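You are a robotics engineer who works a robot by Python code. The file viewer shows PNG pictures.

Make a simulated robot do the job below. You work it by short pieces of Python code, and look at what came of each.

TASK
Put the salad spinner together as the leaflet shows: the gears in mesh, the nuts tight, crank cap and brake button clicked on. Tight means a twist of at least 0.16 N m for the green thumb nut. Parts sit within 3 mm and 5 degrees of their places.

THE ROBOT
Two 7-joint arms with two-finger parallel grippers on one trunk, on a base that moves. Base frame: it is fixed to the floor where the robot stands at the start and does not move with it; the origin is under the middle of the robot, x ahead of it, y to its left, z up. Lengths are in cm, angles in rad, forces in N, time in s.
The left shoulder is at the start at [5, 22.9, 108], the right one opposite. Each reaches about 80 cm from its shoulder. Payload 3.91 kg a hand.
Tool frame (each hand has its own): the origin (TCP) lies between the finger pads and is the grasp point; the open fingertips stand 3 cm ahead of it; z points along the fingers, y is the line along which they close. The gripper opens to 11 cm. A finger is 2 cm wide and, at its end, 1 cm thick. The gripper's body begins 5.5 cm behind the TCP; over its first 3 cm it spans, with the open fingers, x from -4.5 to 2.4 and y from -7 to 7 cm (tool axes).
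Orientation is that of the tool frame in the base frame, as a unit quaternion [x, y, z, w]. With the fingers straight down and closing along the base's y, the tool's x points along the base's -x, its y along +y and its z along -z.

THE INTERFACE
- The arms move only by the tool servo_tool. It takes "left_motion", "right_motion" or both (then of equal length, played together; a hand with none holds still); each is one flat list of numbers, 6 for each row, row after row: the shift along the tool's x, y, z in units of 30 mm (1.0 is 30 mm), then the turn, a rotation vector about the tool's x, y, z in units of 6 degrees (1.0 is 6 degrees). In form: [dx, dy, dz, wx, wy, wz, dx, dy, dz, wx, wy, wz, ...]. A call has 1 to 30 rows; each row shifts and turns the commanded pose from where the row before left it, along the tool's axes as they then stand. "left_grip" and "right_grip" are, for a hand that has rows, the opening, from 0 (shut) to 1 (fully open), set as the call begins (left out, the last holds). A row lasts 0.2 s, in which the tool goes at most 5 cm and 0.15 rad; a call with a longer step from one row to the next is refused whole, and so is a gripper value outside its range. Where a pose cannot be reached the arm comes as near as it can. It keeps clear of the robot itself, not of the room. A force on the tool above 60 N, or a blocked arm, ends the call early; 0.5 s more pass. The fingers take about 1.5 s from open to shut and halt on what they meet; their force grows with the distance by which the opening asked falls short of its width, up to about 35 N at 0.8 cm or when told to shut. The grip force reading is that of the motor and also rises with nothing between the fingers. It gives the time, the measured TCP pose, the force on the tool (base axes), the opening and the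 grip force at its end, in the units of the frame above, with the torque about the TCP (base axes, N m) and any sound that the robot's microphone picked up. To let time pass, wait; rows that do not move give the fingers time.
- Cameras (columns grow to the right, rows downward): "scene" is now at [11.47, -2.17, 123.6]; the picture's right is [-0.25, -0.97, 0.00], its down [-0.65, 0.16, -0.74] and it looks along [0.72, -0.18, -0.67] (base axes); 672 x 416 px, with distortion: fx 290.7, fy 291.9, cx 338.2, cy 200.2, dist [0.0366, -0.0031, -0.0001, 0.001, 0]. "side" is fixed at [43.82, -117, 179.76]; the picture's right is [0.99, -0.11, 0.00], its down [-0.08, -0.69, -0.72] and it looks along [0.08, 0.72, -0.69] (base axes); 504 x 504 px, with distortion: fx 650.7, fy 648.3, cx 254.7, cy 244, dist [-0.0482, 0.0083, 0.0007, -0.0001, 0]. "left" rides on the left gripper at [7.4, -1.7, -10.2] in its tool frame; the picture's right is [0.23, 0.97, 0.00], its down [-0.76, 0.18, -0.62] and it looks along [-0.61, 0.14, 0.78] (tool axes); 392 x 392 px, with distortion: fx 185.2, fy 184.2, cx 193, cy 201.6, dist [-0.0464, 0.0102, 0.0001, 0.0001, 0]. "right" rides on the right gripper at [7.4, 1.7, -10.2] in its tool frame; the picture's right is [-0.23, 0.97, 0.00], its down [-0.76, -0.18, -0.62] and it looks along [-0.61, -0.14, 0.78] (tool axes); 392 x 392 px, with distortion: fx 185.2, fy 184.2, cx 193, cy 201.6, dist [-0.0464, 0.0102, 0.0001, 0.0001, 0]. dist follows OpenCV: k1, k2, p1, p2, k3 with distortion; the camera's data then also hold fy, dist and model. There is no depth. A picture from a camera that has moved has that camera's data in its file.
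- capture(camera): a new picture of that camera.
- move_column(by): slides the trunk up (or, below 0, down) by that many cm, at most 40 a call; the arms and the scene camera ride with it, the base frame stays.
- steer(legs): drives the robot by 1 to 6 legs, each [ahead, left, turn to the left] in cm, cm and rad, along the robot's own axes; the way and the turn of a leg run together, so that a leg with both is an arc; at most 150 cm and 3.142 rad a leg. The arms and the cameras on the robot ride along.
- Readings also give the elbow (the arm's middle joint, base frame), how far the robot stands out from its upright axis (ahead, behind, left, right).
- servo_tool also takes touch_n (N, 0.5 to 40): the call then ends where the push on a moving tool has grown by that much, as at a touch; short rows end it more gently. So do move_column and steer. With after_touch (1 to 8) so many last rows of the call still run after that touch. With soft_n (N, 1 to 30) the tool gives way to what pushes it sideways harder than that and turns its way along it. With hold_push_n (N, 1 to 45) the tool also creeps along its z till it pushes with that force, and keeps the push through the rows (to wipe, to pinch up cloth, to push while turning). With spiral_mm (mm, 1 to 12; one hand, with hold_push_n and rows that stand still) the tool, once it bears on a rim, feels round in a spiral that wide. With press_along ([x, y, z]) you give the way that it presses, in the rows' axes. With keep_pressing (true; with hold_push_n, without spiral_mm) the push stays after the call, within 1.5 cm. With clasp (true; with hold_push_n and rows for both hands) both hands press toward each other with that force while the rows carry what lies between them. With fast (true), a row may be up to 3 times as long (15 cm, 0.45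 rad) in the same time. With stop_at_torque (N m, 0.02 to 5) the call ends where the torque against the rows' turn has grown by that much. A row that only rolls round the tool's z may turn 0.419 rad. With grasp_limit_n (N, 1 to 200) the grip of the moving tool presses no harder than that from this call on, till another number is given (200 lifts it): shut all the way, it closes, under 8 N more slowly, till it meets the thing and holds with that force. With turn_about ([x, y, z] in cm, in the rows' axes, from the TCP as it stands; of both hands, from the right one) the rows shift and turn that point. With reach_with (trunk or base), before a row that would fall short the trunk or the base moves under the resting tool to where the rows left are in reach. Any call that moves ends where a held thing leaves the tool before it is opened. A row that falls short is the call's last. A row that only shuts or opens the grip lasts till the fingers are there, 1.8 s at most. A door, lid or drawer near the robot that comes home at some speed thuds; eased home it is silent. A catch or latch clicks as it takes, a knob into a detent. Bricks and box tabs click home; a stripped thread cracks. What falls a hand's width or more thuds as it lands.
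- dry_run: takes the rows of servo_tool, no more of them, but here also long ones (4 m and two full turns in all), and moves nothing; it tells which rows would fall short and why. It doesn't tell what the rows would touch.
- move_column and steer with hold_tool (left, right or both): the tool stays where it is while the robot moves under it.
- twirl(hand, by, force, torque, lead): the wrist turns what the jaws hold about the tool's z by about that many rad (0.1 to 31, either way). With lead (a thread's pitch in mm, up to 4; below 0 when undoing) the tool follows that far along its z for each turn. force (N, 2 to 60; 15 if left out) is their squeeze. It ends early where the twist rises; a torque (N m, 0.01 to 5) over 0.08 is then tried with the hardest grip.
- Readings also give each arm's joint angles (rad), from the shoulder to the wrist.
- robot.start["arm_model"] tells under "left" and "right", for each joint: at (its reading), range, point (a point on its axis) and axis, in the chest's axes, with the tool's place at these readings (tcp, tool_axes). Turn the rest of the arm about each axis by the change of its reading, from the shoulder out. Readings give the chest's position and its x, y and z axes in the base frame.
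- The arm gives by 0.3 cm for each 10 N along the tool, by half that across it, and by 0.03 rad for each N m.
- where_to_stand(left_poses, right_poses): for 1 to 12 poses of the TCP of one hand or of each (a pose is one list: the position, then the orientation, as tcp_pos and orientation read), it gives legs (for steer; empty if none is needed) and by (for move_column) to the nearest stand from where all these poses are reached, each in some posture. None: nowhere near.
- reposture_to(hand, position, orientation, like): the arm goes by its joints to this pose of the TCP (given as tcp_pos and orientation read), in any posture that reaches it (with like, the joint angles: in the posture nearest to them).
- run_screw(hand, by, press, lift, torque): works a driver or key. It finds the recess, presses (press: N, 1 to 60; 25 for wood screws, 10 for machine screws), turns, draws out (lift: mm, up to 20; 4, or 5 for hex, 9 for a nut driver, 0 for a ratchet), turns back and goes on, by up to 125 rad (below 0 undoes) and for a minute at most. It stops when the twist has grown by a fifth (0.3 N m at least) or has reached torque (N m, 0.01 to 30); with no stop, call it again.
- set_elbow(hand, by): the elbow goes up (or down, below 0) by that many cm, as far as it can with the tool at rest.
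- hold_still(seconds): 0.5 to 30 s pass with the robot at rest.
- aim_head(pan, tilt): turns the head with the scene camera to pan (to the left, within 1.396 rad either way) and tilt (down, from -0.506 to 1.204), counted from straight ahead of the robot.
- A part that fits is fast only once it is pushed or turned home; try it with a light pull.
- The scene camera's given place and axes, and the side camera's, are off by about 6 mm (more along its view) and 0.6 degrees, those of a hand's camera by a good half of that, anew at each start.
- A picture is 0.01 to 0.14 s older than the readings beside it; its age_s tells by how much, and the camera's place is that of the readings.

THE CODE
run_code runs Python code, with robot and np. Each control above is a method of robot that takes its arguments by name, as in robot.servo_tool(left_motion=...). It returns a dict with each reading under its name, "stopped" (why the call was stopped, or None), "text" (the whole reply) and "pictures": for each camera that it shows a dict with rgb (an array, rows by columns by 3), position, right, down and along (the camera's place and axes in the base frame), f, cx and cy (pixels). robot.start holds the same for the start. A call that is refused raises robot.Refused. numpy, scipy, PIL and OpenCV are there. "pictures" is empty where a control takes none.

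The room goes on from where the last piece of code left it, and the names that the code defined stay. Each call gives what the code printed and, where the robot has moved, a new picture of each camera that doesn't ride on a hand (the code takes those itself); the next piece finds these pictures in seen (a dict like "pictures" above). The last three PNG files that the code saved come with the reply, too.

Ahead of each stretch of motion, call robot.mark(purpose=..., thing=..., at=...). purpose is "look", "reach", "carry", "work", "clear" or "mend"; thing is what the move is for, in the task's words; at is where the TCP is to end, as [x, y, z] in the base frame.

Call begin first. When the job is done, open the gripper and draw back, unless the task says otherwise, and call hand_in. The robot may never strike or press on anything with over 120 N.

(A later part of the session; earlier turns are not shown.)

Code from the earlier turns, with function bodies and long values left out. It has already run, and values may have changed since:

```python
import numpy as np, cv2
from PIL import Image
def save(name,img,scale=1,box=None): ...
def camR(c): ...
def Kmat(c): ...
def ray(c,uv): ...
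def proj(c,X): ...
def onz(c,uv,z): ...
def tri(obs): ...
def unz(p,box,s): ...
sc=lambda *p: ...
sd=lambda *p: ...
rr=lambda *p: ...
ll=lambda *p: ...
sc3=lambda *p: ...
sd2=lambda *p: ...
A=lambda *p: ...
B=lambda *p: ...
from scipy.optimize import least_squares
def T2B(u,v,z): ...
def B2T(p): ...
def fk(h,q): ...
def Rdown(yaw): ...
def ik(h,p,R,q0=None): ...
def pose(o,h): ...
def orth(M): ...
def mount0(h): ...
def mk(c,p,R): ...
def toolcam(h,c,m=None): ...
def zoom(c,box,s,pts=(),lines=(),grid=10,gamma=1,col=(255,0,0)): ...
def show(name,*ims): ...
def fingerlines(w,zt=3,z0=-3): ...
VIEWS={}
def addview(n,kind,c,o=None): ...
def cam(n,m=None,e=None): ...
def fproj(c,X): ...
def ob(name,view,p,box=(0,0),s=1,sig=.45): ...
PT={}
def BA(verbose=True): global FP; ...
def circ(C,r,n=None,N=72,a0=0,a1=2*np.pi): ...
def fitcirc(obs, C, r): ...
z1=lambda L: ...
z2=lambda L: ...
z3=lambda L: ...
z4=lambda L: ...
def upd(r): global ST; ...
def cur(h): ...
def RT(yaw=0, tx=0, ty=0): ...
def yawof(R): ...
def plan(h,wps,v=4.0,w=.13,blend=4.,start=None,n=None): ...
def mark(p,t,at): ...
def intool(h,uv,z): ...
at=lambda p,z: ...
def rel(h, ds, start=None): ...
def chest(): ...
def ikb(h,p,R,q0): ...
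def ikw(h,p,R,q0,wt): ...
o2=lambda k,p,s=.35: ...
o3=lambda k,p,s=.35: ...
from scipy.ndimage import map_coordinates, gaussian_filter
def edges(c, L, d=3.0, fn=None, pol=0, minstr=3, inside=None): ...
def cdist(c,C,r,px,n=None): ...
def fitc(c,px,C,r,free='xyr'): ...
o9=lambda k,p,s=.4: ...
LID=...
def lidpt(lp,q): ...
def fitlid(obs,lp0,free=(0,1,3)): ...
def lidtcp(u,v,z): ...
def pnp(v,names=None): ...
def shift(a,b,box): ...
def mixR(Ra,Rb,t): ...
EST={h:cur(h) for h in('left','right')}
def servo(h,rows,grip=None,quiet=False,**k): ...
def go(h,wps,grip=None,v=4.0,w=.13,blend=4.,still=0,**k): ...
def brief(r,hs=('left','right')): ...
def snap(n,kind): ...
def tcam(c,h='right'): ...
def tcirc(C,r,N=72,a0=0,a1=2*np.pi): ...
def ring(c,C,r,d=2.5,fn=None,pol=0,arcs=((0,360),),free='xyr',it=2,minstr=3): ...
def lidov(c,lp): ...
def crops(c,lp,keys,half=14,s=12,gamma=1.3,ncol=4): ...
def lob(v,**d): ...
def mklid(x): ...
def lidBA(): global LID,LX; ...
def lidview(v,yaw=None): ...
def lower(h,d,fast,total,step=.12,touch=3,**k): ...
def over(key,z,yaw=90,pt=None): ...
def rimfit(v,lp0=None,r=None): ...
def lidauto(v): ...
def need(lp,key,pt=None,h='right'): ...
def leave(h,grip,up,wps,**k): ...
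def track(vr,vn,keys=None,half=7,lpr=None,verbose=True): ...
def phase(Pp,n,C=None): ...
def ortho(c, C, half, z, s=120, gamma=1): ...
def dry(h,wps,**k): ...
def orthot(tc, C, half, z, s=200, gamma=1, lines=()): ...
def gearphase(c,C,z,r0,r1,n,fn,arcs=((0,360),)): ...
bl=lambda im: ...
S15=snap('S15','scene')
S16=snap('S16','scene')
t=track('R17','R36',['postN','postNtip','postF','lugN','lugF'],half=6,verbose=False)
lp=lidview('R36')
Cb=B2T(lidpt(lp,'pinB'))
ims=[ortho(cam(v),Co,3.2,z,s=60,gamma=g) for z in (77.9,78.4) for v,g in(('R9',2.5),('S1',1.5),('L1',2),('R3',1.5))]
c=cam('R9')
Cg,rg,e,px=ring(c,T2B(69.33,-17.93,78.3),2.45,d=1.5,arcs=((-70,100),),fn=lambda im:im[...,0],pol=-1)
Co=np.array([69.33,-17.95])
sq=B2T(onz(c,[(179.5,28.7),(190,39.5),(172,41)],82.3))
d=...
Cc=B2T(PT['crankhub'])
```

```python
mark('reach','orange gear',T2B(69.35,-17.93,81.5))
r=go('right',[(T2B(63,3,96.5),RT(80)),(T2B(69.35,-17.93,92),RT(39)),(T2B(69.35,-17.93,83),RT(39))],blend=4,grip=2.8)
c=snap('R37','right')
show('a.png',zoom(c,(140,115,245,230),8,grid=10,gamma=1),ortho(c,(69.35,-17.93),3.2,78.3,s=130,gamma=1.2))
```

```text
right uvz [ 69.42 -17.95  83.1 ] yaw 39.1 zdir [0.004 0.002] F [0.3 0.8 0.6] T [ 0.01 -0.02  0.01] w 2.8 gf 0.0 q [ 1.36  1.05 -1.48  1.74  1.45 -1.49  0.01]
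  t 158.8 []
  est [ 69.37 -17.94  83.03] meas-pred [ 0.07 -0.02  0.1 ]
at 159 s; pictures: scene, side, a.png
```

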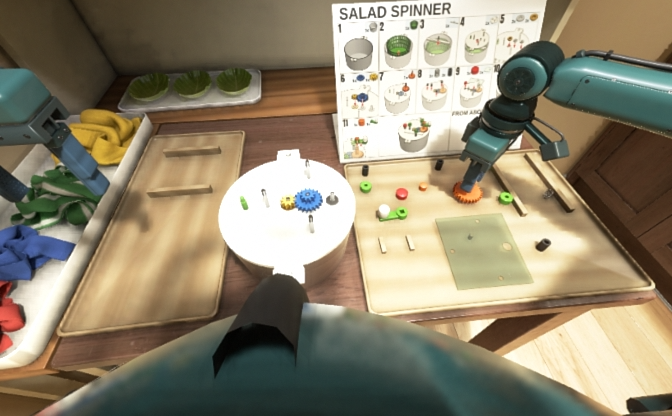

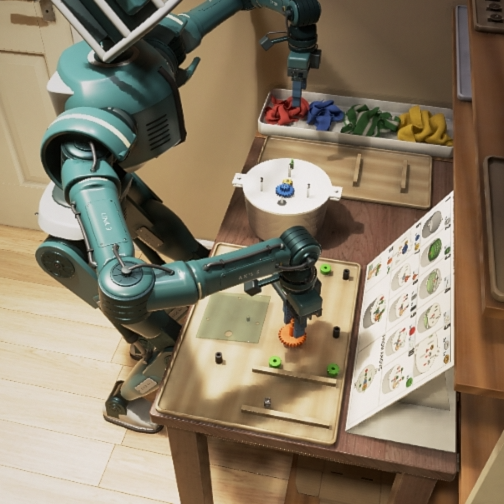

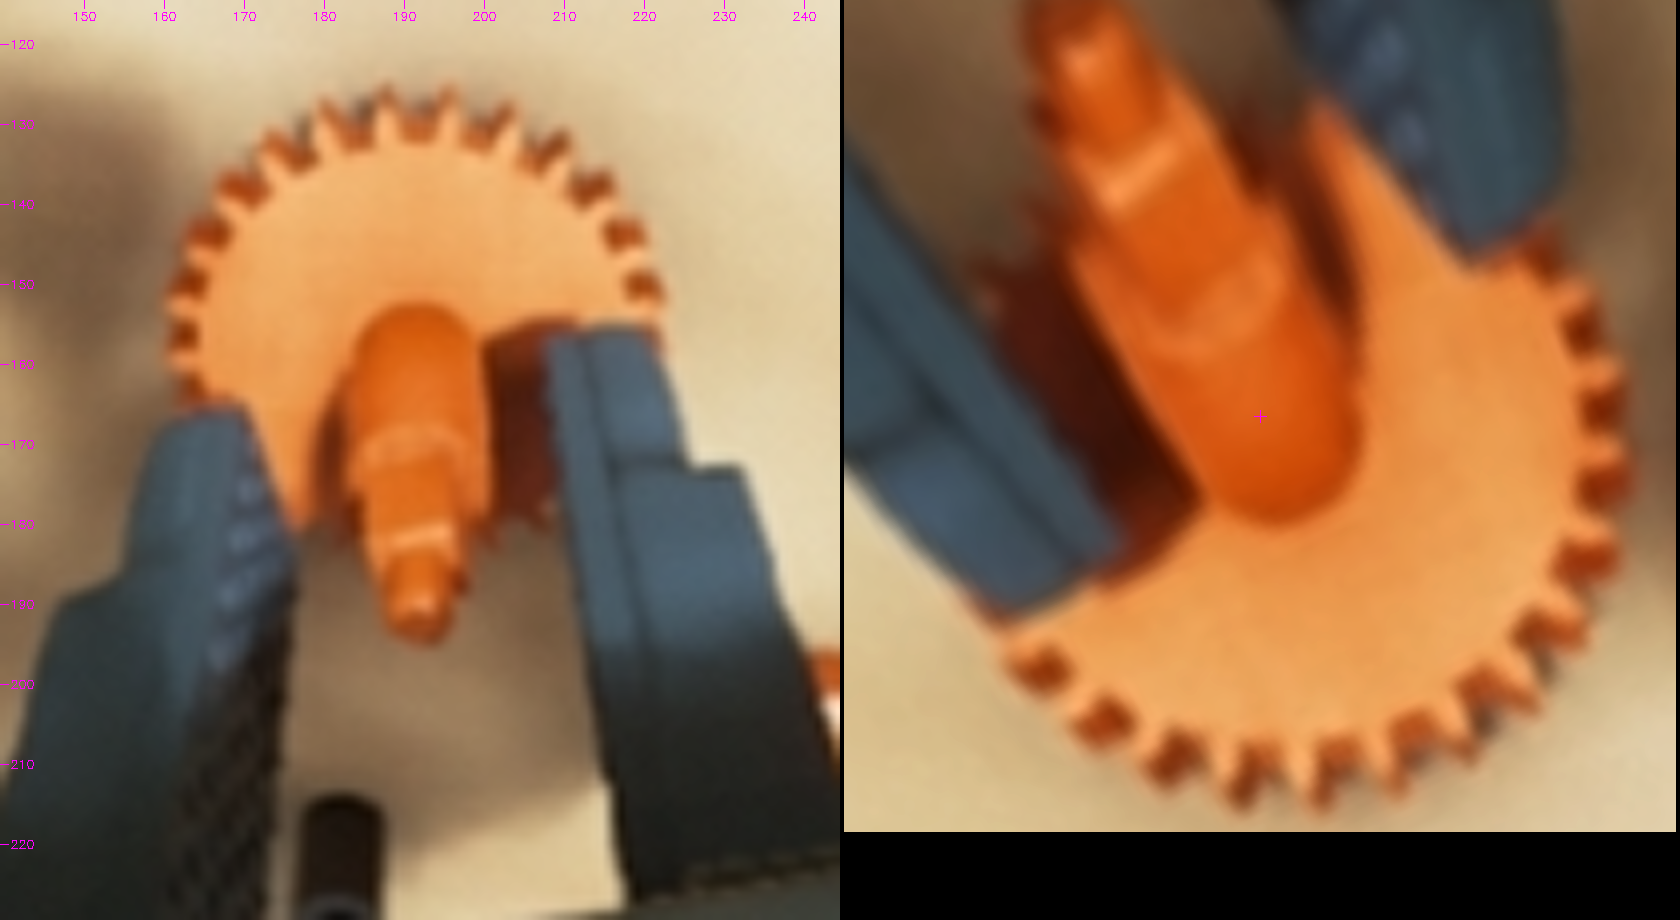

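```python
c=cam('R37');t=B2T(onz(c,(191.5,190.3),83.05));print(t, B2T(EST['right'][0]))
p=B2T(EST['right'][0])
r=lower('right',(t[0]-p[0],t[1]-p[1]),1.3,2.5,step=.08,touch=2.5,grip=2.0)
r=servo('right',np.zeros((1,6)),grip=0,grasp_limit_n=25)
c=snap('R38','right');tc=tcam(c)
show('a.png',zoom(c,(140,120,245,230),8,grid=10,gamma=1),orthot(tc,(0,0),3.2,2.98,s=130,gamma=1))
```

```text
[ 69.094 -18.109  83.05 ] [ 69.371 -17.937  83.03 ]
right uvz [ 69.12 -18.13  81.33] yaw 39.2 zdir [0.004 0.002] F [0.2 0.8 0. ] T [-0.03  0.04  0.  ] w 1.96 gf 0.0 q [ 1.32  1.06 -1.49  1.74  1.43 -1.46  0.01]
  t 161.8 ["stopped in row 13 (right hand): the force on the tool changed by as much as was asked; the commanded pose now lies on the row's line, as far along as the tool got"]
  est [ 69.12 -18.13  81.33] meas-pred [ 0.03 -0.02  0.8 ]
  went down 1.70
right uvz [ 69.11 -18.13  81.34] yaw 39.2 zdir [0.004 0.002] F [1.2 0.5 0. ] T [-0.01  0.03 -0.01] w 1.28 gf 23.0 q [ 1.32  1.06 -1.49  1.74  1.43 -1.46  0.01]
  t 162.6 []
  est [ 69.12 -18.13  81.33] meas-pred [-0.01 -0.    0.01]
at 163 s; pictures: scene, side, a.png
```

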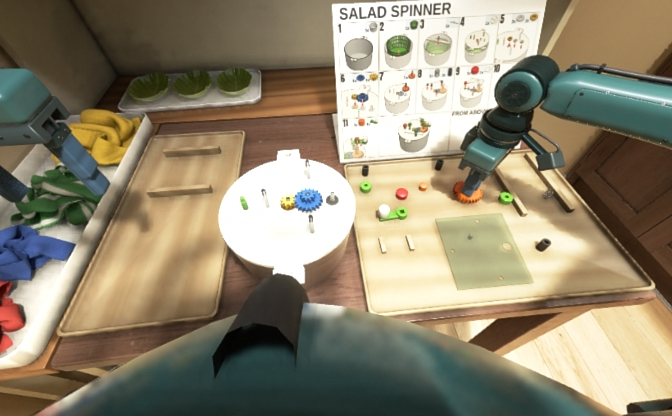

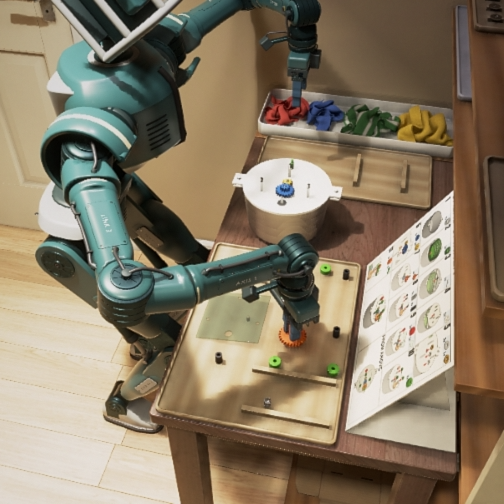

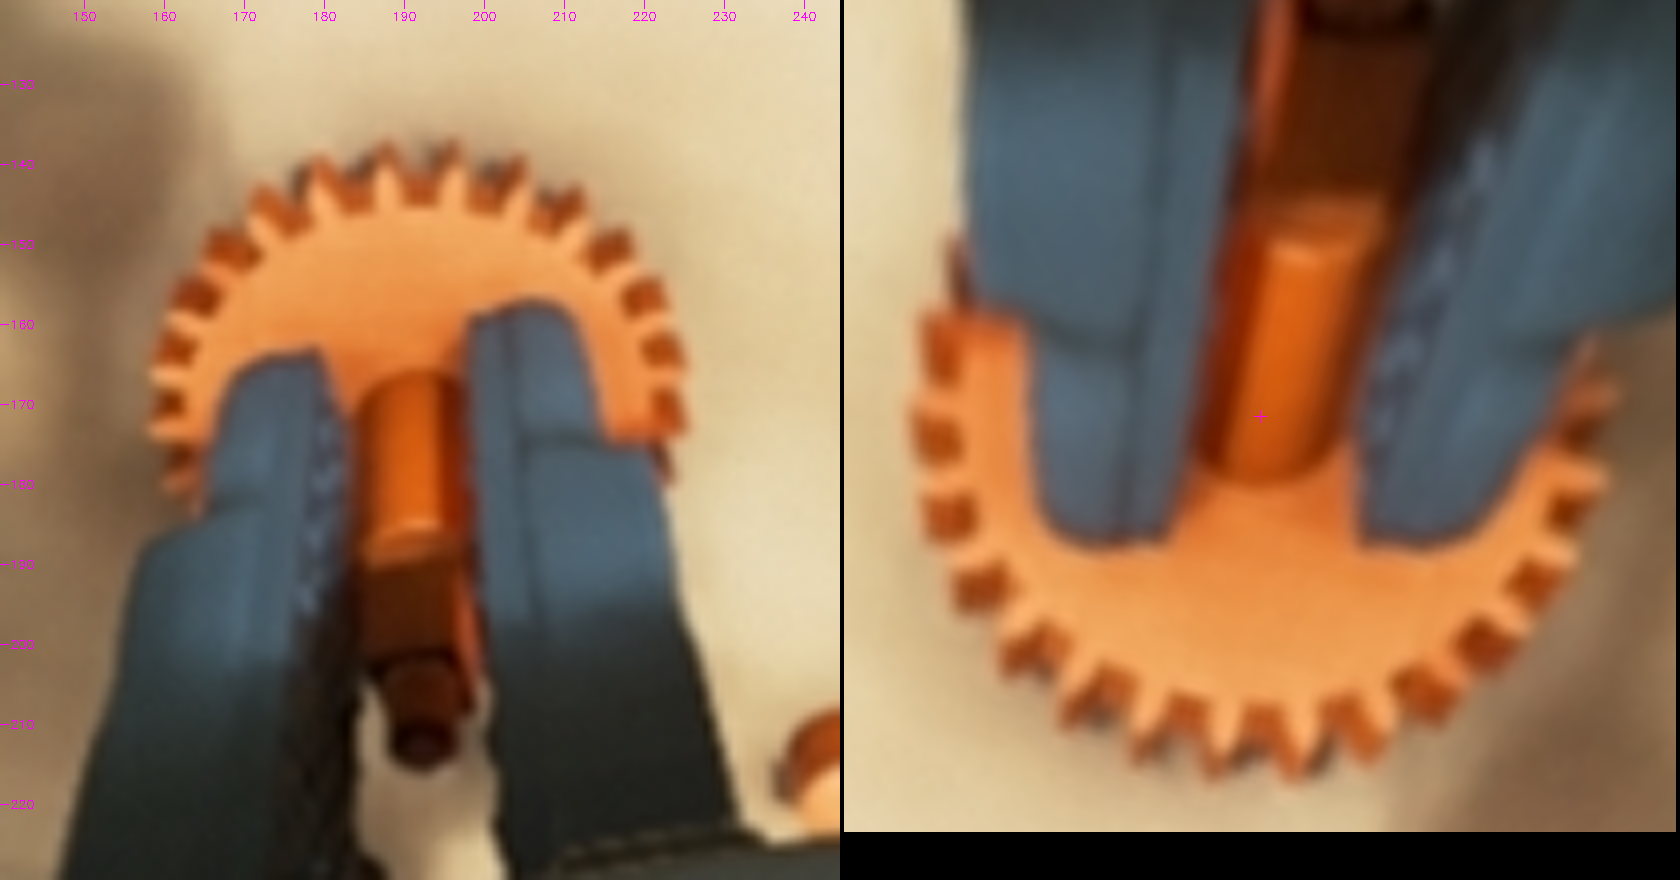

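```python
tc=tcam(cam('R38'))
def gearfit(tc,z,C0,n,rr,arcs,fn):
    # centre and phase in the tool frame from the bright tooth tops; angle 0 = tool +x
    a=np.concatenate([np.radians(np.arange(x,y,.4)) for x,y in arcs]);img=gaussian_filter(fn(tc['rgb'].astype(float)),.4)
    def sc(x):
        X=np.stack([x[0]+rr[:,None]*np.cos(a),x[1]+rr[:,None]*np.sin(a),0*rr[:,None]*a+z],-1);q=fproj(tc,X)
        g=map_coordinates(img,[q[...,1],q[...,0]],order=1).mean(0);g=g-gaussian_filter(g,360/n/.4*.7);return (g*np.exp(1j*n*a)).mean()
    from scipy.optimize import minimize
    s=minimize(lambda x:-abs(sc(x)),C0,method='Nelder-Mead',options=dict(xatol=1e-3,initial_simplex=np.array([C0,np.add(C0,[.05,0]),np.add(C0,[0,.05])])))
    return s.x,np.degrees(np.angle(sc(s.x)))/n,-s.fun
for rr in (np.linspace(2.4,2.55,4),np.linspace(2.35,2.6,5)): print(gearfit(tc,3.0,[-.1,-.03],26,rr,((-95,85),),lambda im:im[...,1]))
gaps=[(955,430),(972,510),(1003,578),(1047,640),(1107,683),(1183,706),(1263,708),(1343,693),(1420,678),(1470,630),(1520,577),(1553,505)]
G=np.array([((y-416)/130,-(x-844-416)/130) for x,y in gaps])
s=least_squares(lambda x:np.hypot(*(G-x[:2]).T)-x[2],[0,0,2.3]);print(s.x,s.fun.round(2))
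print(ring(tc,[-.13,-.03,3.0],.66,d=1.5,arcs=((-60,50),),free='xy')[:3])
for z in(-1.6,-1.72): print('tip',onz(tc,(192.2,212.6),z))
```

```text
(array([-0.12 , -0.004]), np.float64(6.415287329548771), np.float64(18.570609920381496))
(array([-0.118, -0.003]), np.float64(6.42271199142794), np.float64(17.014866514766585))
[-0.071  0.004  2.373] [-0.02 -0.02 -0.    0.05  0.05  0.   -0.06 -0.08  0.05 -0.01  0.02  0.01]
(array([-0.1  , -0.015,  3.   ]), np.float64(0.66), np.float64(0.061731568538351406))
tip [-0.237 -0.054 -1.6  ]
tip [-0.13  -0.029 -1.72 ]
at 163 s; pictures: none, as the robot has not moved
```

```python
LP=np.array([61.88,16.12,88.05,-0.2])
part_t=np.array([-.115,-.015,4.73])
mark('carry','orange gear',over('pinO',93.0)[0])
p=EST['right'][0]
wp=[(p+[0,0,8],RT(39)),(T2B(64,-3,97),RT(80)),over('pinO',97),over('pinO',95.3)]
r=go('right',wp,blend=4)
c=snap('R39','right');tc=tcam(c)
t=track('R22','R39',['postN','postNtip','lugN','lugF'],half=6);lob('R39',**t)
print(gearfit(tc,3.0,[-.1,-.03],26,np.linspace(2.4,2.55,4),((-95,85),),lambda im:im[...,0]-im[...,2]))
show('a.png',crops(c,LP,['postN','postF','lugN','lugF'],half=16,s=12,ncol=4))
show('b.png',zoom(c,(100,100,330,240),6,grid=10))
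```

```text
right uvz [61.91  9.43 95.37] yaw 90.2 zdir [-0.003  0.002] F [ 0.2  0.3 -0.5] T [-0.03  0.02 -0.02] w 1.28 gf 23.0 q [ 1.6   0.4  -1.39  1.88  1.66 -1.74 -0.08]
  t 165.6 []
  est [61.86  9.44 95.32] meas-pred [ 0.07 -0.02  0.07]
  postN [246.1 168.8] [ 0.3 -1. ] ncc 0.99
  postNtip [255.7 187.9] [ 0.4 -1. ] ncc 0.99
  lugN [298.7 184. ] [-0.2 -0.3] ncc 0.99
  lugF [120.  216.8] [-0.8 -0.4] ncc 0.95
(array([ 0.188, -0.183]), np.float64(-1.1784017564986211), np.float64(6.4488638922306425))
at 166 s; pictures: scene, side, a.png, b.png
```

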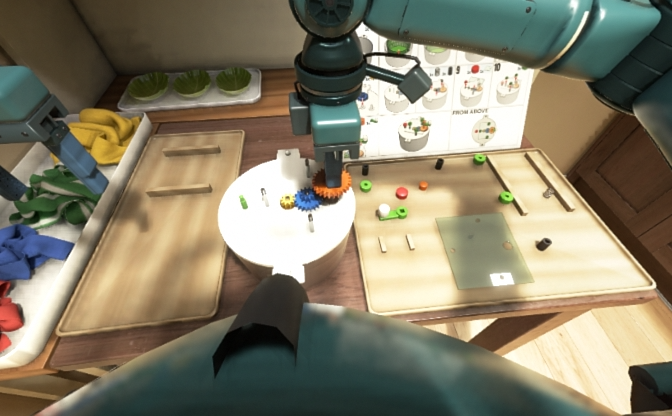

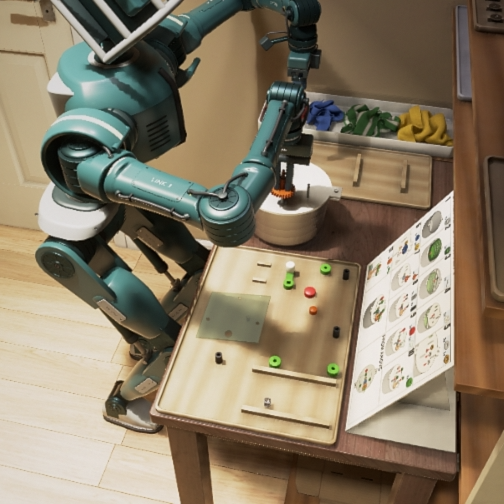

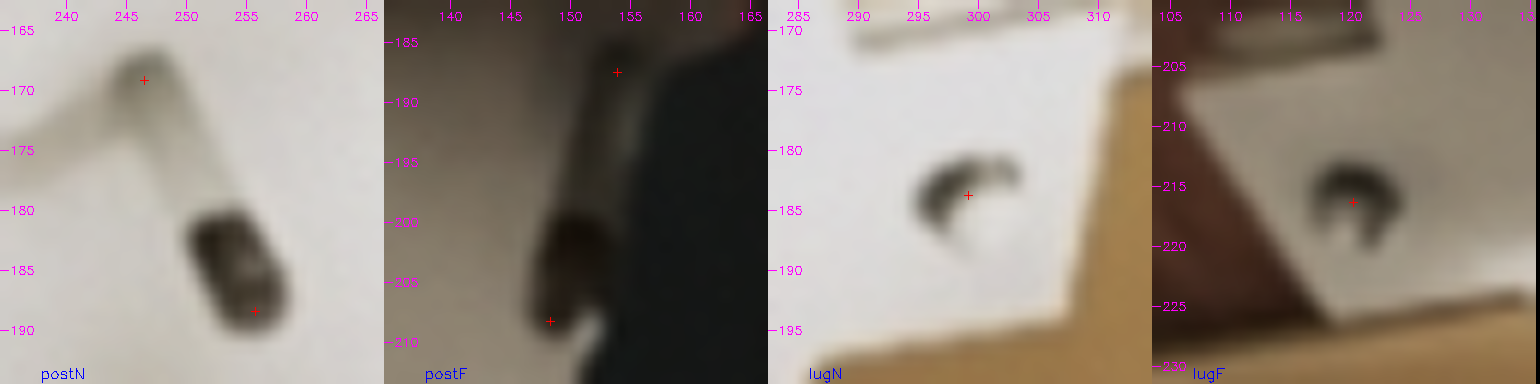

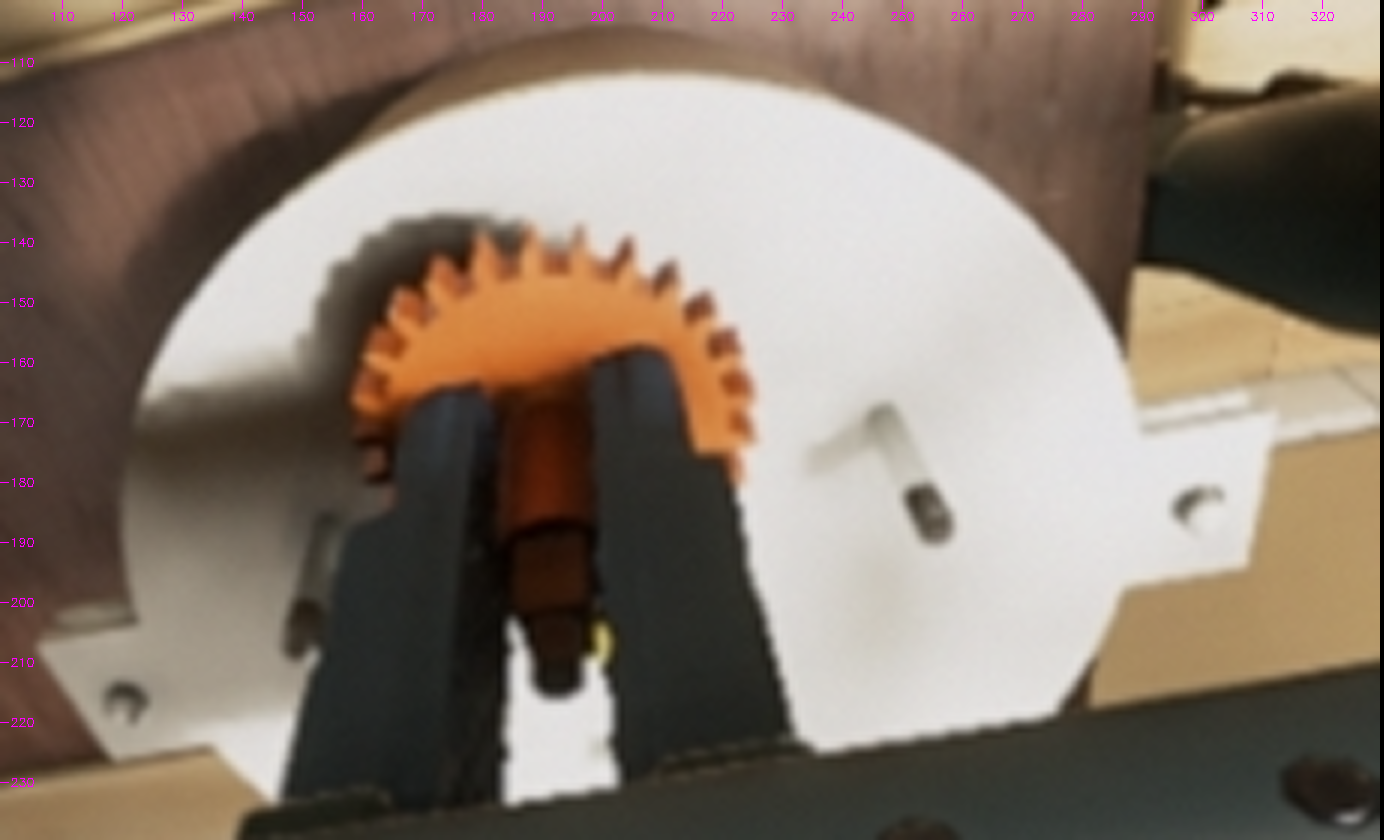

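```python
lob('R39',postFtip=(148.7,208.3))
lp=lidview('R39');d=need(lp,'pinO')
r=lower('right',d,.5,2.65,step=.11,touch=3.5)
c=snap('R40','right');S17=snap('S17','scene')
show('b.png',zoom(c,(140,120,245,230),7,grid=10,gamma=.8),zoom(S17,(280,170,360,225),10,grid=5))
```

```text
R39 lid [61.893 16.127 88.028 -0.111] err 0.30
part [61.87  9.56 90.59] need [ 0.008  0.009 -2.563]
right uvz [61.82  9.35 92.95] yaw 90.2 zdir [-0.003  0.002] F [0.9 0.3 1.2] T [0.01 0.04 0.01] w 1.28 gf 22.9 q [ 1.56  0.41 -1.42  1.89  1.61 -1.71 -0.08]
  t 170.3 ["stopped in row 21 (right hand): the force on the tool changed by as much as was asked; the commanded pose now lies on the row's line, as far along as the tool got"]
  est [61.82  9.35 92.95] meas-pred [-0.05 -0.1   0.28]
  went down 2.37
at 170 s; pictures: scene, side, b.png
```

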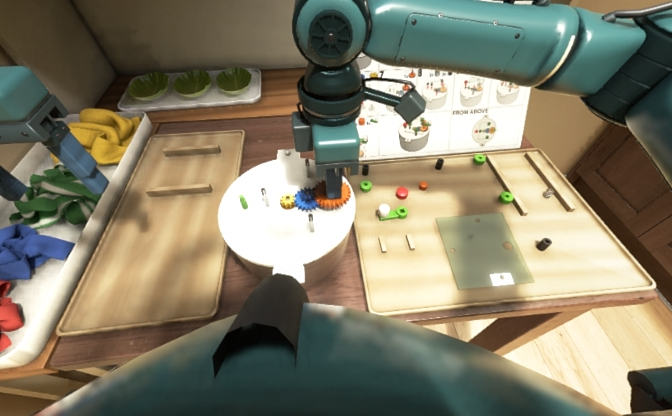

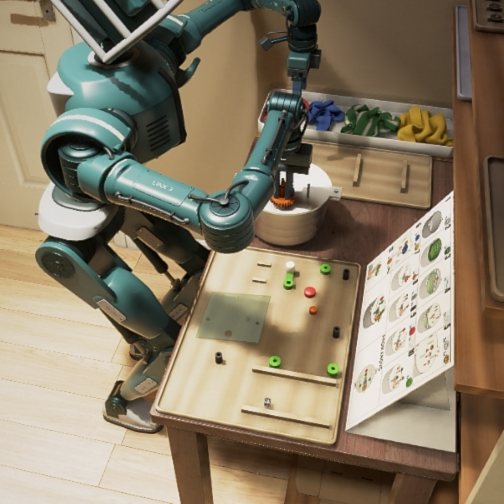

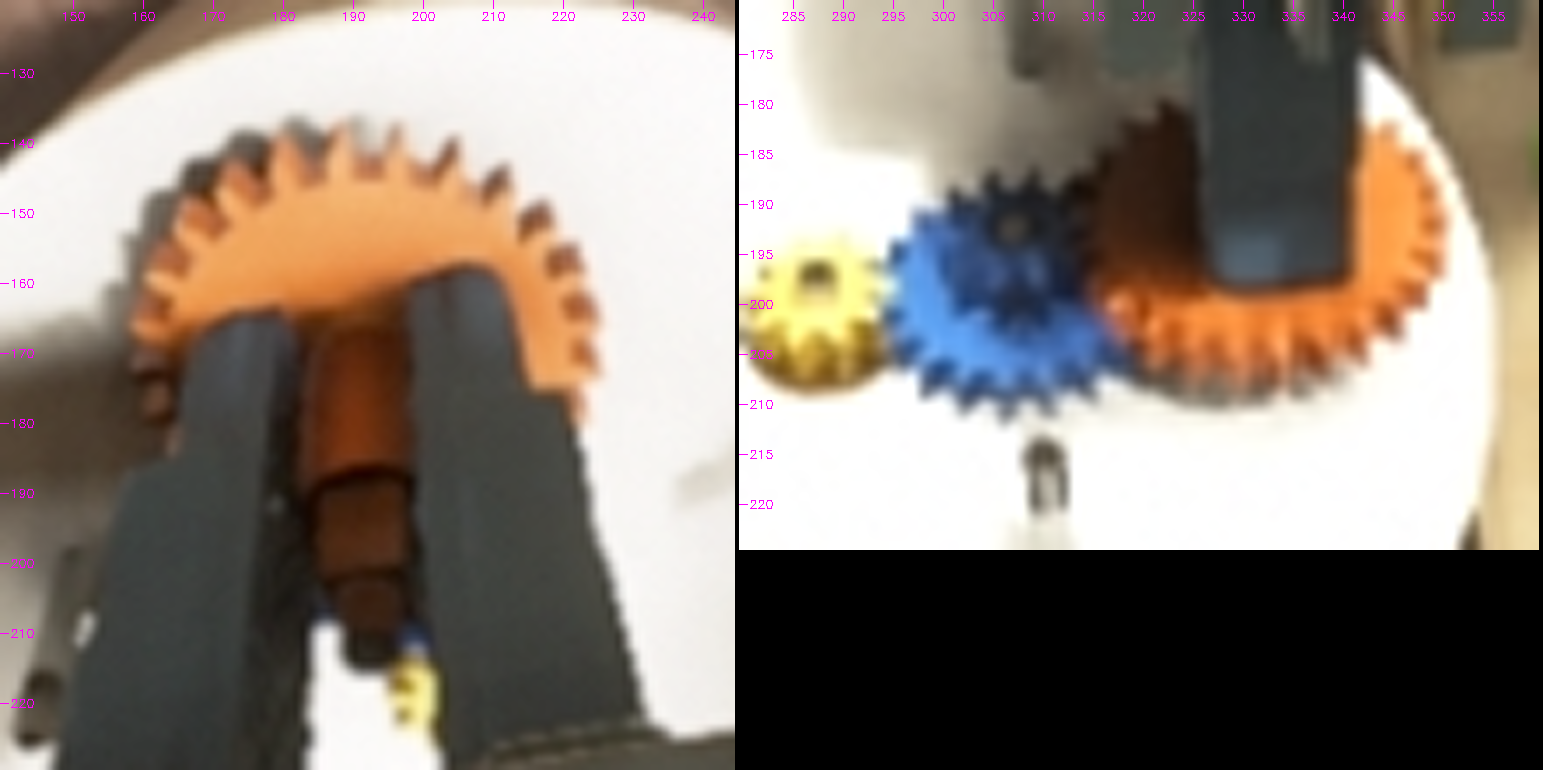

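```python
print(LID, LP, part_t)
print(B2T(cur('right')[0]), yawof(cur('right')[1]))
```

```text
{'hole': (0, 0, 0), 'pinB': (0, np.float64(-2.963801289541573), 0), 'pinBtip': (0, np.float64(-2.963801289541573), np.float64(1.8858486755115533)), 'pinO': (0, np.float64(-6.558740094985248), 0), 'pinOtip': (0, np.float64(-6.558740094985248), np.float64(1.6959028499346709)), 'postL': (0, np.float64(3.026628037712918), 0), 'postLtip': (0, np.float64(3.026628037712918), np.float64(3.576587035168029)), 'postN': (np.float64(-5.18748262309454), np.float64(-3.2666972694529908), 0), 'postNtip': (np.float64(-5.18748262309454), np.float64(-3.2666972694529908), np.float64(3.576587035168029)), 'postF': (np.float64(5.18748262309454), np.float64(-3.2666972694529908), 0), 'postFtip': (np.float64(5.18748262309454), np.float64(-3.2666972694529908), np.float64(3.576587035168029)), 'brake': (0, np.float64(6.234475332735186), 0), 'braketip': (0, np.float64(6.234475332735186), np.float64(2.3449326672565225)), 'lugN': (np.float64(-11.02496314495608), 0, 0), 'lugF': (np.float64(11.02496314495608), 0, 0)} [61.88 16.12 88.05 -0.2 ] [-0.115 -0.015  4.73 ]
[61.817  9.354 92.95 ] 90.15011988279018
at 170 s; pictures: none, as the robot has not moved
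```

```python
import os,glob
print(os.getcwd());print(sorted(glob.glob('*.png')))
print(list(VIEWS.keys()))
c=snap('S18','scene')
show('a.png',zoom(c,(0,0,672,416),2,grid=0) if False else Image.fromarray(c['rgb']).resize((1344,832),Image.LANCZOS))
print(c.keys())
```

```text
/workdir/runs/start0
['a.png', 'b.png', 'c.png', 'l.png', 'r.png', 's1.png', 's2.png', 's3.png']
['S0', 'S1', 'D0', 'L0', 'R0', 'L1', 'R1', 'L2', 'L3', 'L4', 'L5', 'S2', 'L6', 'S3', 'L7', 'S4', 'R2', 'R3', 'R4', 'R5', 'R6', 'S5', 'R7', 'S6', 'R8', 'R9', 'S7', 'L8', 'L9', 'L10', 'S8', 'D2', 'L11', 'S9', 'D3', 'L12', 'S10', 'D4', 'L13', 'S11', 'D5', 'L14', 'L15', 'S12', 'R10', 'R11', 'R12', 'R13', 'R14', 'S13', 'R15', 'R16', 'R17', 'R18', 'R19', 'R20', 'R21', 'R22', 'R23', 'R24', 'R25', 'R26', 'R27', 'R28', 'R29', 'R30', 'R31', 'S14', 'D6', 'R32', 'R33', 'R34', 'R35', 'S15', 'R36', 'S16', 'R37', 'R38', 'R39', 'R40', 'S17']
Traceback (most recent call last):
  File "code98", line 5, in <module>
    show('a.png',zoom(c,(0,0,672,416),2,grid=0) if False else Image.fromarray(c['rgb']).resize((1344,832),Image.LANCZOS))
    ~~~~^^^^^^^^^^^^^^^^^^^^^^^^^^^^^^^^^^^^^^^^^^^^^^^^^^^^^^^^^^^^^^^^^^^^^^^^^^^^^^^^^^^^^^^^^^^^^^^^^^^^^^^^^^^^^^^^^
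  File "code12", line 33, in show
    H=max(i.shape[0] for i in ims)
  File "code12", line 33, in <genexpr>
    H=max(i.shape[0] for i in ims)
          ^^^^^^^
AttributeError: 'Image' object has no attribute 'shape'. Did you mean: 'save'?
at 170 s; pictures: none, as the robot has not moved
```

```python
import cv2
c=cam('S18');print(c.keys())
show('a.png',cv2.resize(c['rgb'],None,fx=2,fy=2,interpolation=cv2.INTER_CUBIC))
```

```text
dict_keys(['f', 'fy', 'cx', 'cy', 'dist', 'rgb', 'position', 'right', 'down', 'along'])
at 170 s; pictures: a.png
```

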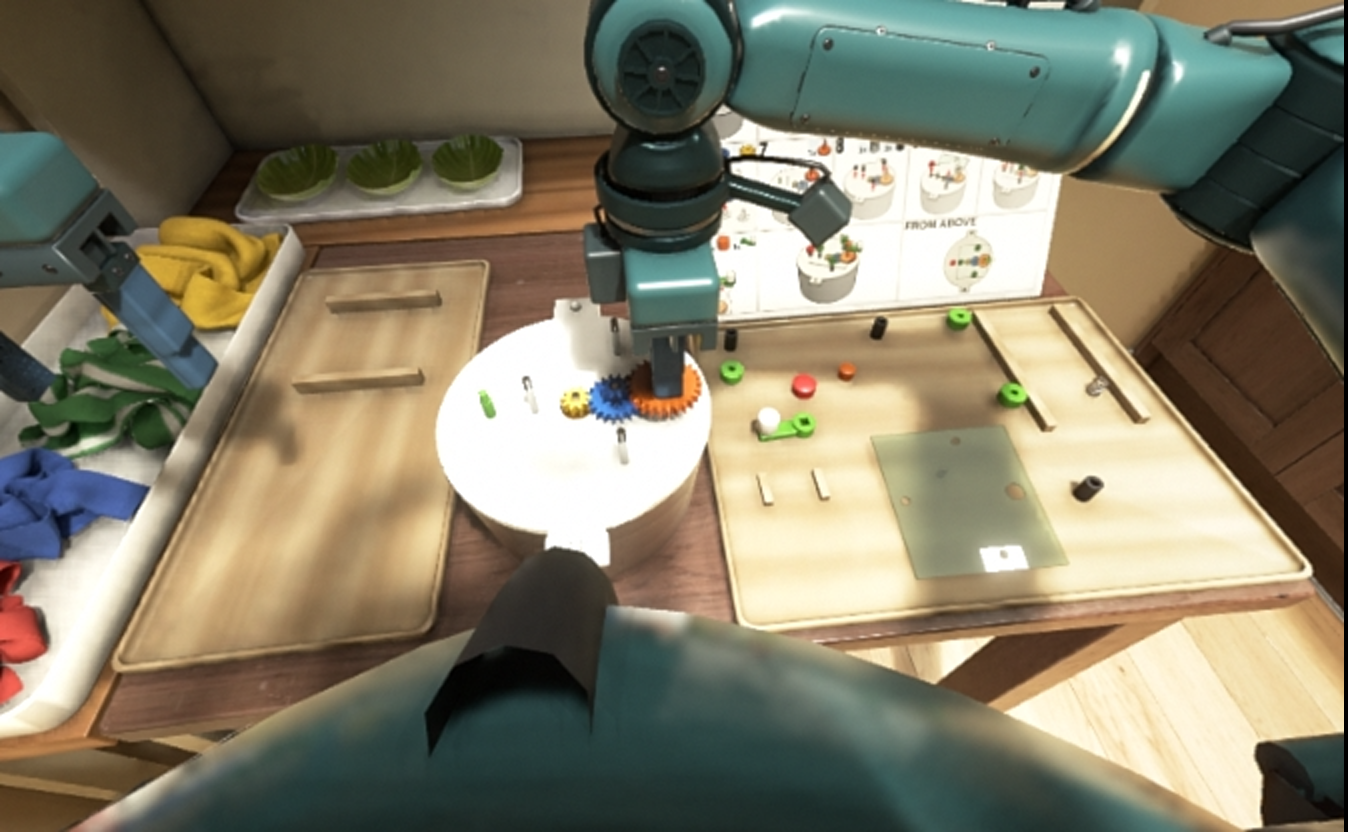

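```python
p,R=EST['right']
mark('clear','orange gear',p+[0,0,6])
r=leave('right',2.8,6.0,[],v=2.5)
c=snap('R41','right')
tgt=T2B(67.3,-33.5,82.9)
mark('reach','spring',tgt)
r=go('right',[(T2B(63.5,-4,98.5),RT(90)),(T2B(67.3,-33.5,88),RT(90)),(tgt,RT(90))],v=4.0,blend=6)
c2=snap('R42','right')
show('a.png',cv2.resize(c['rgb'],None,fx=2,fy=2,interpolation=cv2.INTER_CUBIC),cv2.resize(c2['rgb'],None,fx=2,fy=2,interpolation=cv2.INTER_CUBIC))
```

```text
right uvz [61.65  9.45 99.08] yaw 90.2 zdir [-0.003  0.002] F [ 0.1 -0.7  0.5] T [-0.    0.04  0.02] w 2.79 gf 0.1 q [ 1.72  0.4  -1.4   1.84  1.77 -1.75 -0.09]
  t 172.0 []
  est [61.77  9.38 98.99] meas-pred [-0.17  0.1   0.13]
right uvz [ 67.28 -33.56  83.15] yaw 89.6 zdir [ 0.004 -0.005] F [-0.9  0.3  0.3] T [-0.01 -0.01  0.02] w 2.79 gf 0.1 q [ 1.33  1.31 -1.46  1.57  1.51 -1.45 -1.31]
  t 175.2 []
  est [ 67.29 -33.52  82.98] meas-pred [-0.02 -0.06  0.25]
at 175 s; pictures: scene, side, a.png
```

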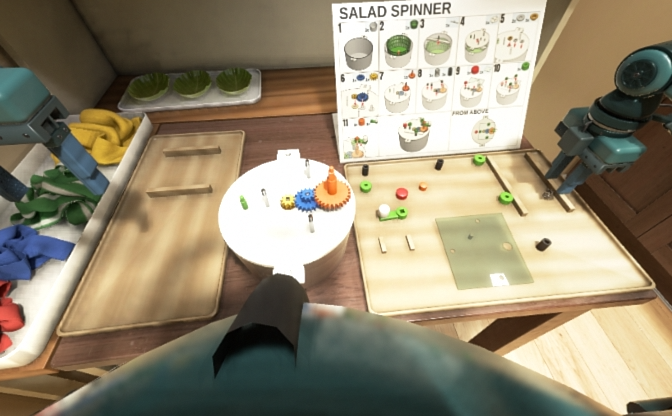

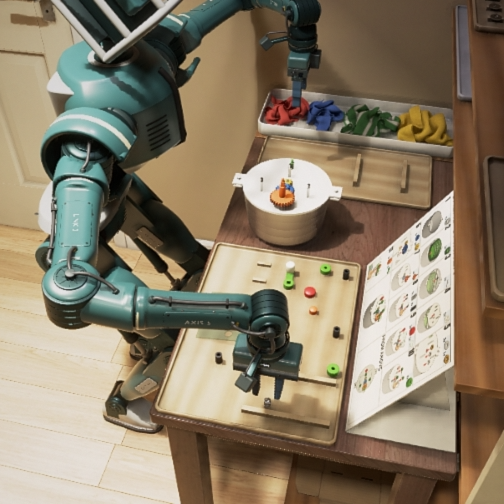

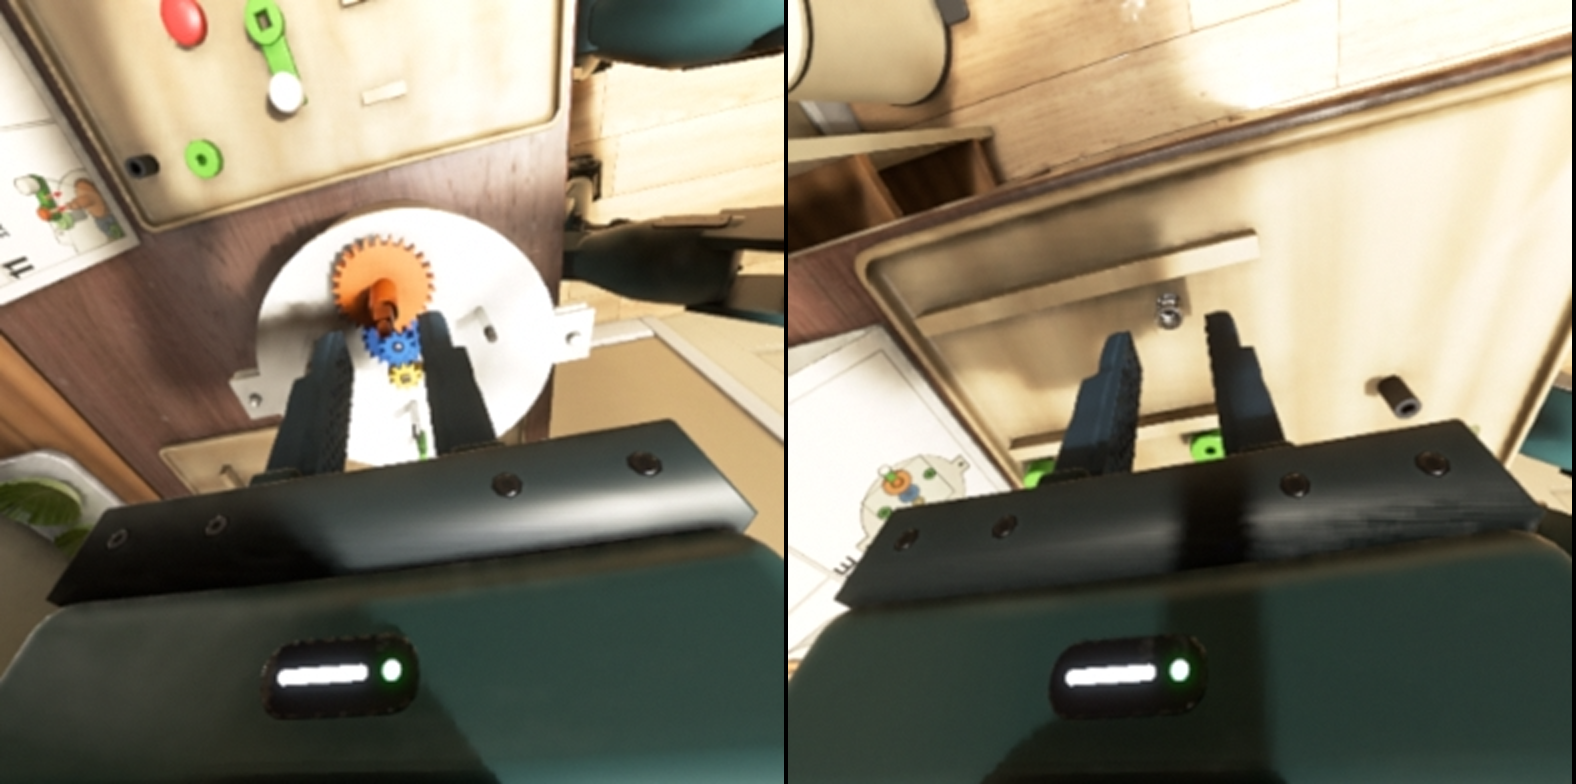

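```python
c=cam('R41');c2=cam('R42')
a=ortho(c,(61.88,12.5),7,89.9,s=55)
C=T2B(67.3,-33.5,78.15);m=fproj(c2,C).astype(int)
b=zoom(c2,(m[0]-20,m[1]-22,m[0]+20,m[1]+16),20,grid=5,lines=[fproj(c2,circ(C,.6)),fproj(c2,circ(at(C,76.58),.6))])
b0=zoom(c2,(m[0]-20,m[1]-22,m[0]+20,m[1]+16),20,grid=5)
show('a.png',a);show('b.png',b,b0)
```

```text
at 175 s; pictures: a.png, b.png
```

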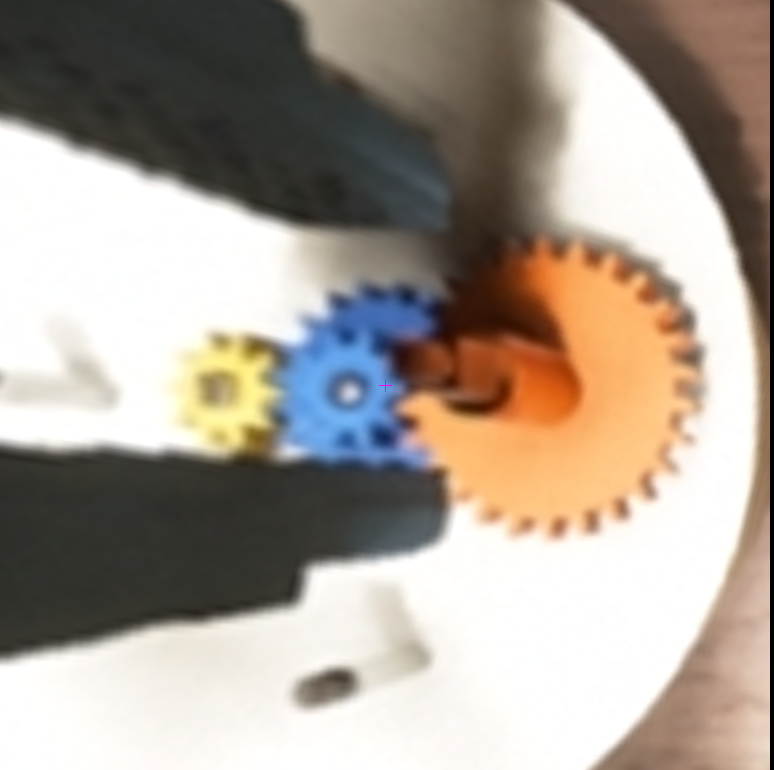

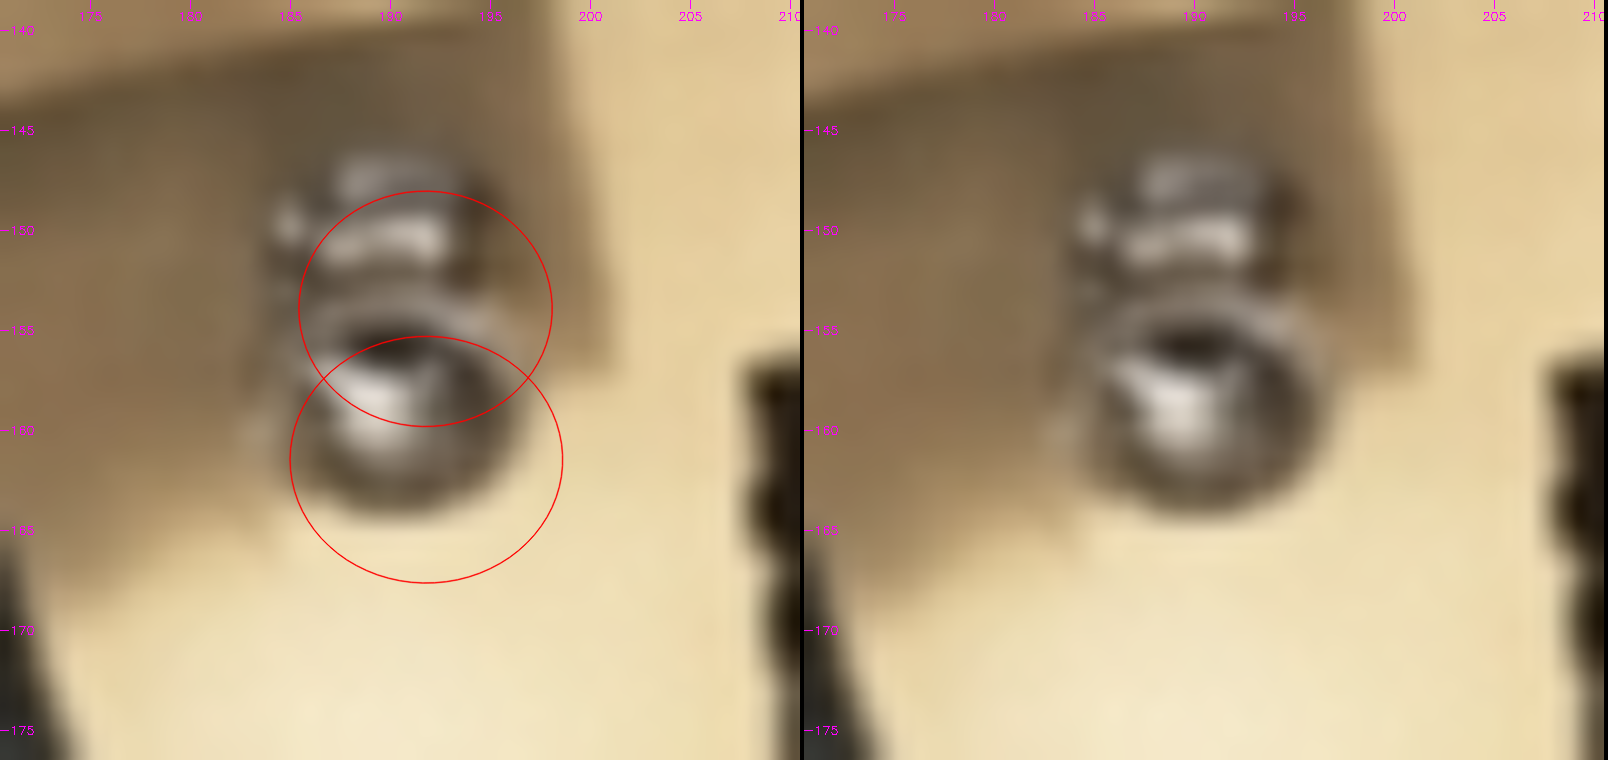

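```python
c2=cam('R42')
print(B2T(onz(c2,np.array([190.0,152.1]),76.58)))
for z in (77.8,78.0,78.15): print(z,B2T(onz(c2,np.array([190.2,158.6]),z)))
# previous sightings of the spring
print([k for k in PT if 'spr' in k.lower()], [B2T(PT[k]) for k in PT if 'spr' in k.lower()])
ims=[]
for n in VIEWS:
    if VIEWS[n]['kind']=='right' and n in ('R2','R3','R4','R5','R6','R7','R8','R9','R10','R11','R14','R15','R16','R19','R20','R21','R24','R25','R26','R27','R28','R29','R30','R31','R32','R33'):
        cc=cam(n);X=T2B(67.4,-33.7,77.3);d=X-cc['position']
        if d@cc['along']>0:
            m=fproj(cc,X)
            if 10<m[0]<380 and 10<m[1]<230: print(n,m.round(1),np.linalg.norm(d).round(1))
```

```text
[ 67.416 -33.732  76.58 ]
77.8 [ 67.411 -33.651  77.8  ]
78.0 [ 67.387 -33.745  78.   ]
78.15 [ 67.369 -33.816  78.15 ]
['spring'] [array([ 67.456, -33.548,  78.052])]
R2 [183.9 190.8] 28.1
R3 [182.6 213.5] 24.2
R15 [142.9 172.8] 17.6
R16 [138. 188.] 15.6
R20 [275.4 126.5] 16.5
R21 [279.9 141.2] 14.5
at 175 s; pictures: none, as the robot has not moved
```

```python
a=ortho(c2,(67.4,-33.72),3,77.55,s=120)
cv2.rectangle(a,(360-120,360-180-120),(360+120,360+180+120),(255,0,0),1)
show('a.png',a)
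```

```text
at 175 s; pictures: a.png
```

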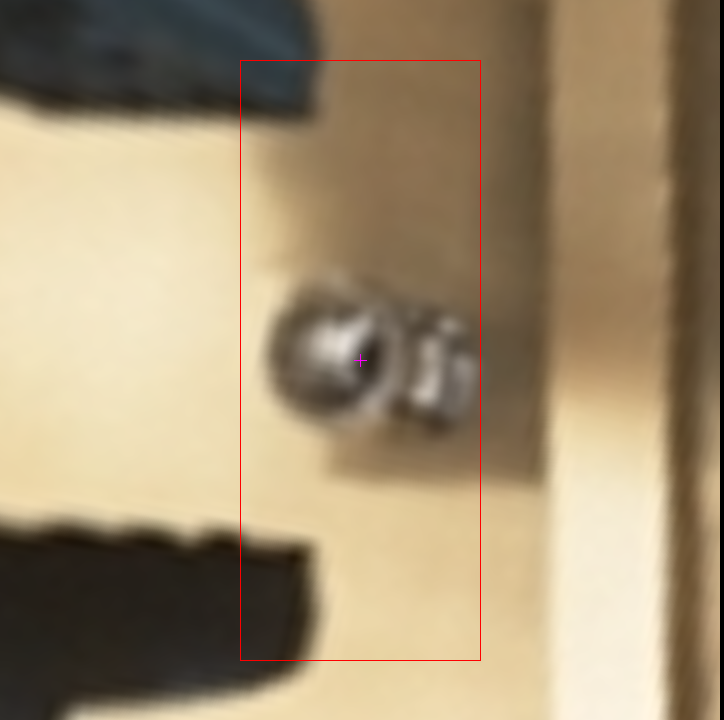

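```python
tgt=T2B(67.40,-33.70,79.9)
mark('reach','spring',tgt)
r=go('right',[(at(tgt,81.8),RT(90)),(tgt,RT(90))],v=1.0,blend=1,grip=2.4)
r=servo('right',np.zeros((1,6)),grip=0,grasp_limit_n=10)
c=snap('R43','right');tc=tcam(c)
ztop=EST['right'][0][2]-77.97
show('a.png',orthot(tc,(0,0),2,ztop,s=180),zoom(c,(160,140,225,205),11,grid=5))
print(ztop)
```

```text
right uvz [ 67.39 -33.63  80.12] yaw 89.6 zdir [ 0.003 -0.002] F [-0.1 -0.4  0.3] T [-0.03  0.01  0.02] w 2.38 gf 0.1 q [ 1.27  1.29 -1.48  1.53  1.49 -1.37 -1.32]
  t 176.4 []
  est [ 67.4  -33.68  79.97] meas-pred [-0.01  0.07  0.22]
right uvz [ 67.4  -33.63  80.1 ] yaw 89.6 zdir [ 0.003 -0.002] F [ 0.9 -0.8 -0.1] T [0.02 0.01 0.01] w 1.24 gf 9.7 q [ 1.27  1.29 -1.48  1.53  1.49 -1.37 -1.32]
  t 177.6 []
  est [ 67.4  -33.68  79.97] meas-pred [0.   0.05 0.13]
1.9960000000000093
at 178 s; pictures: scene, side, a.png
```

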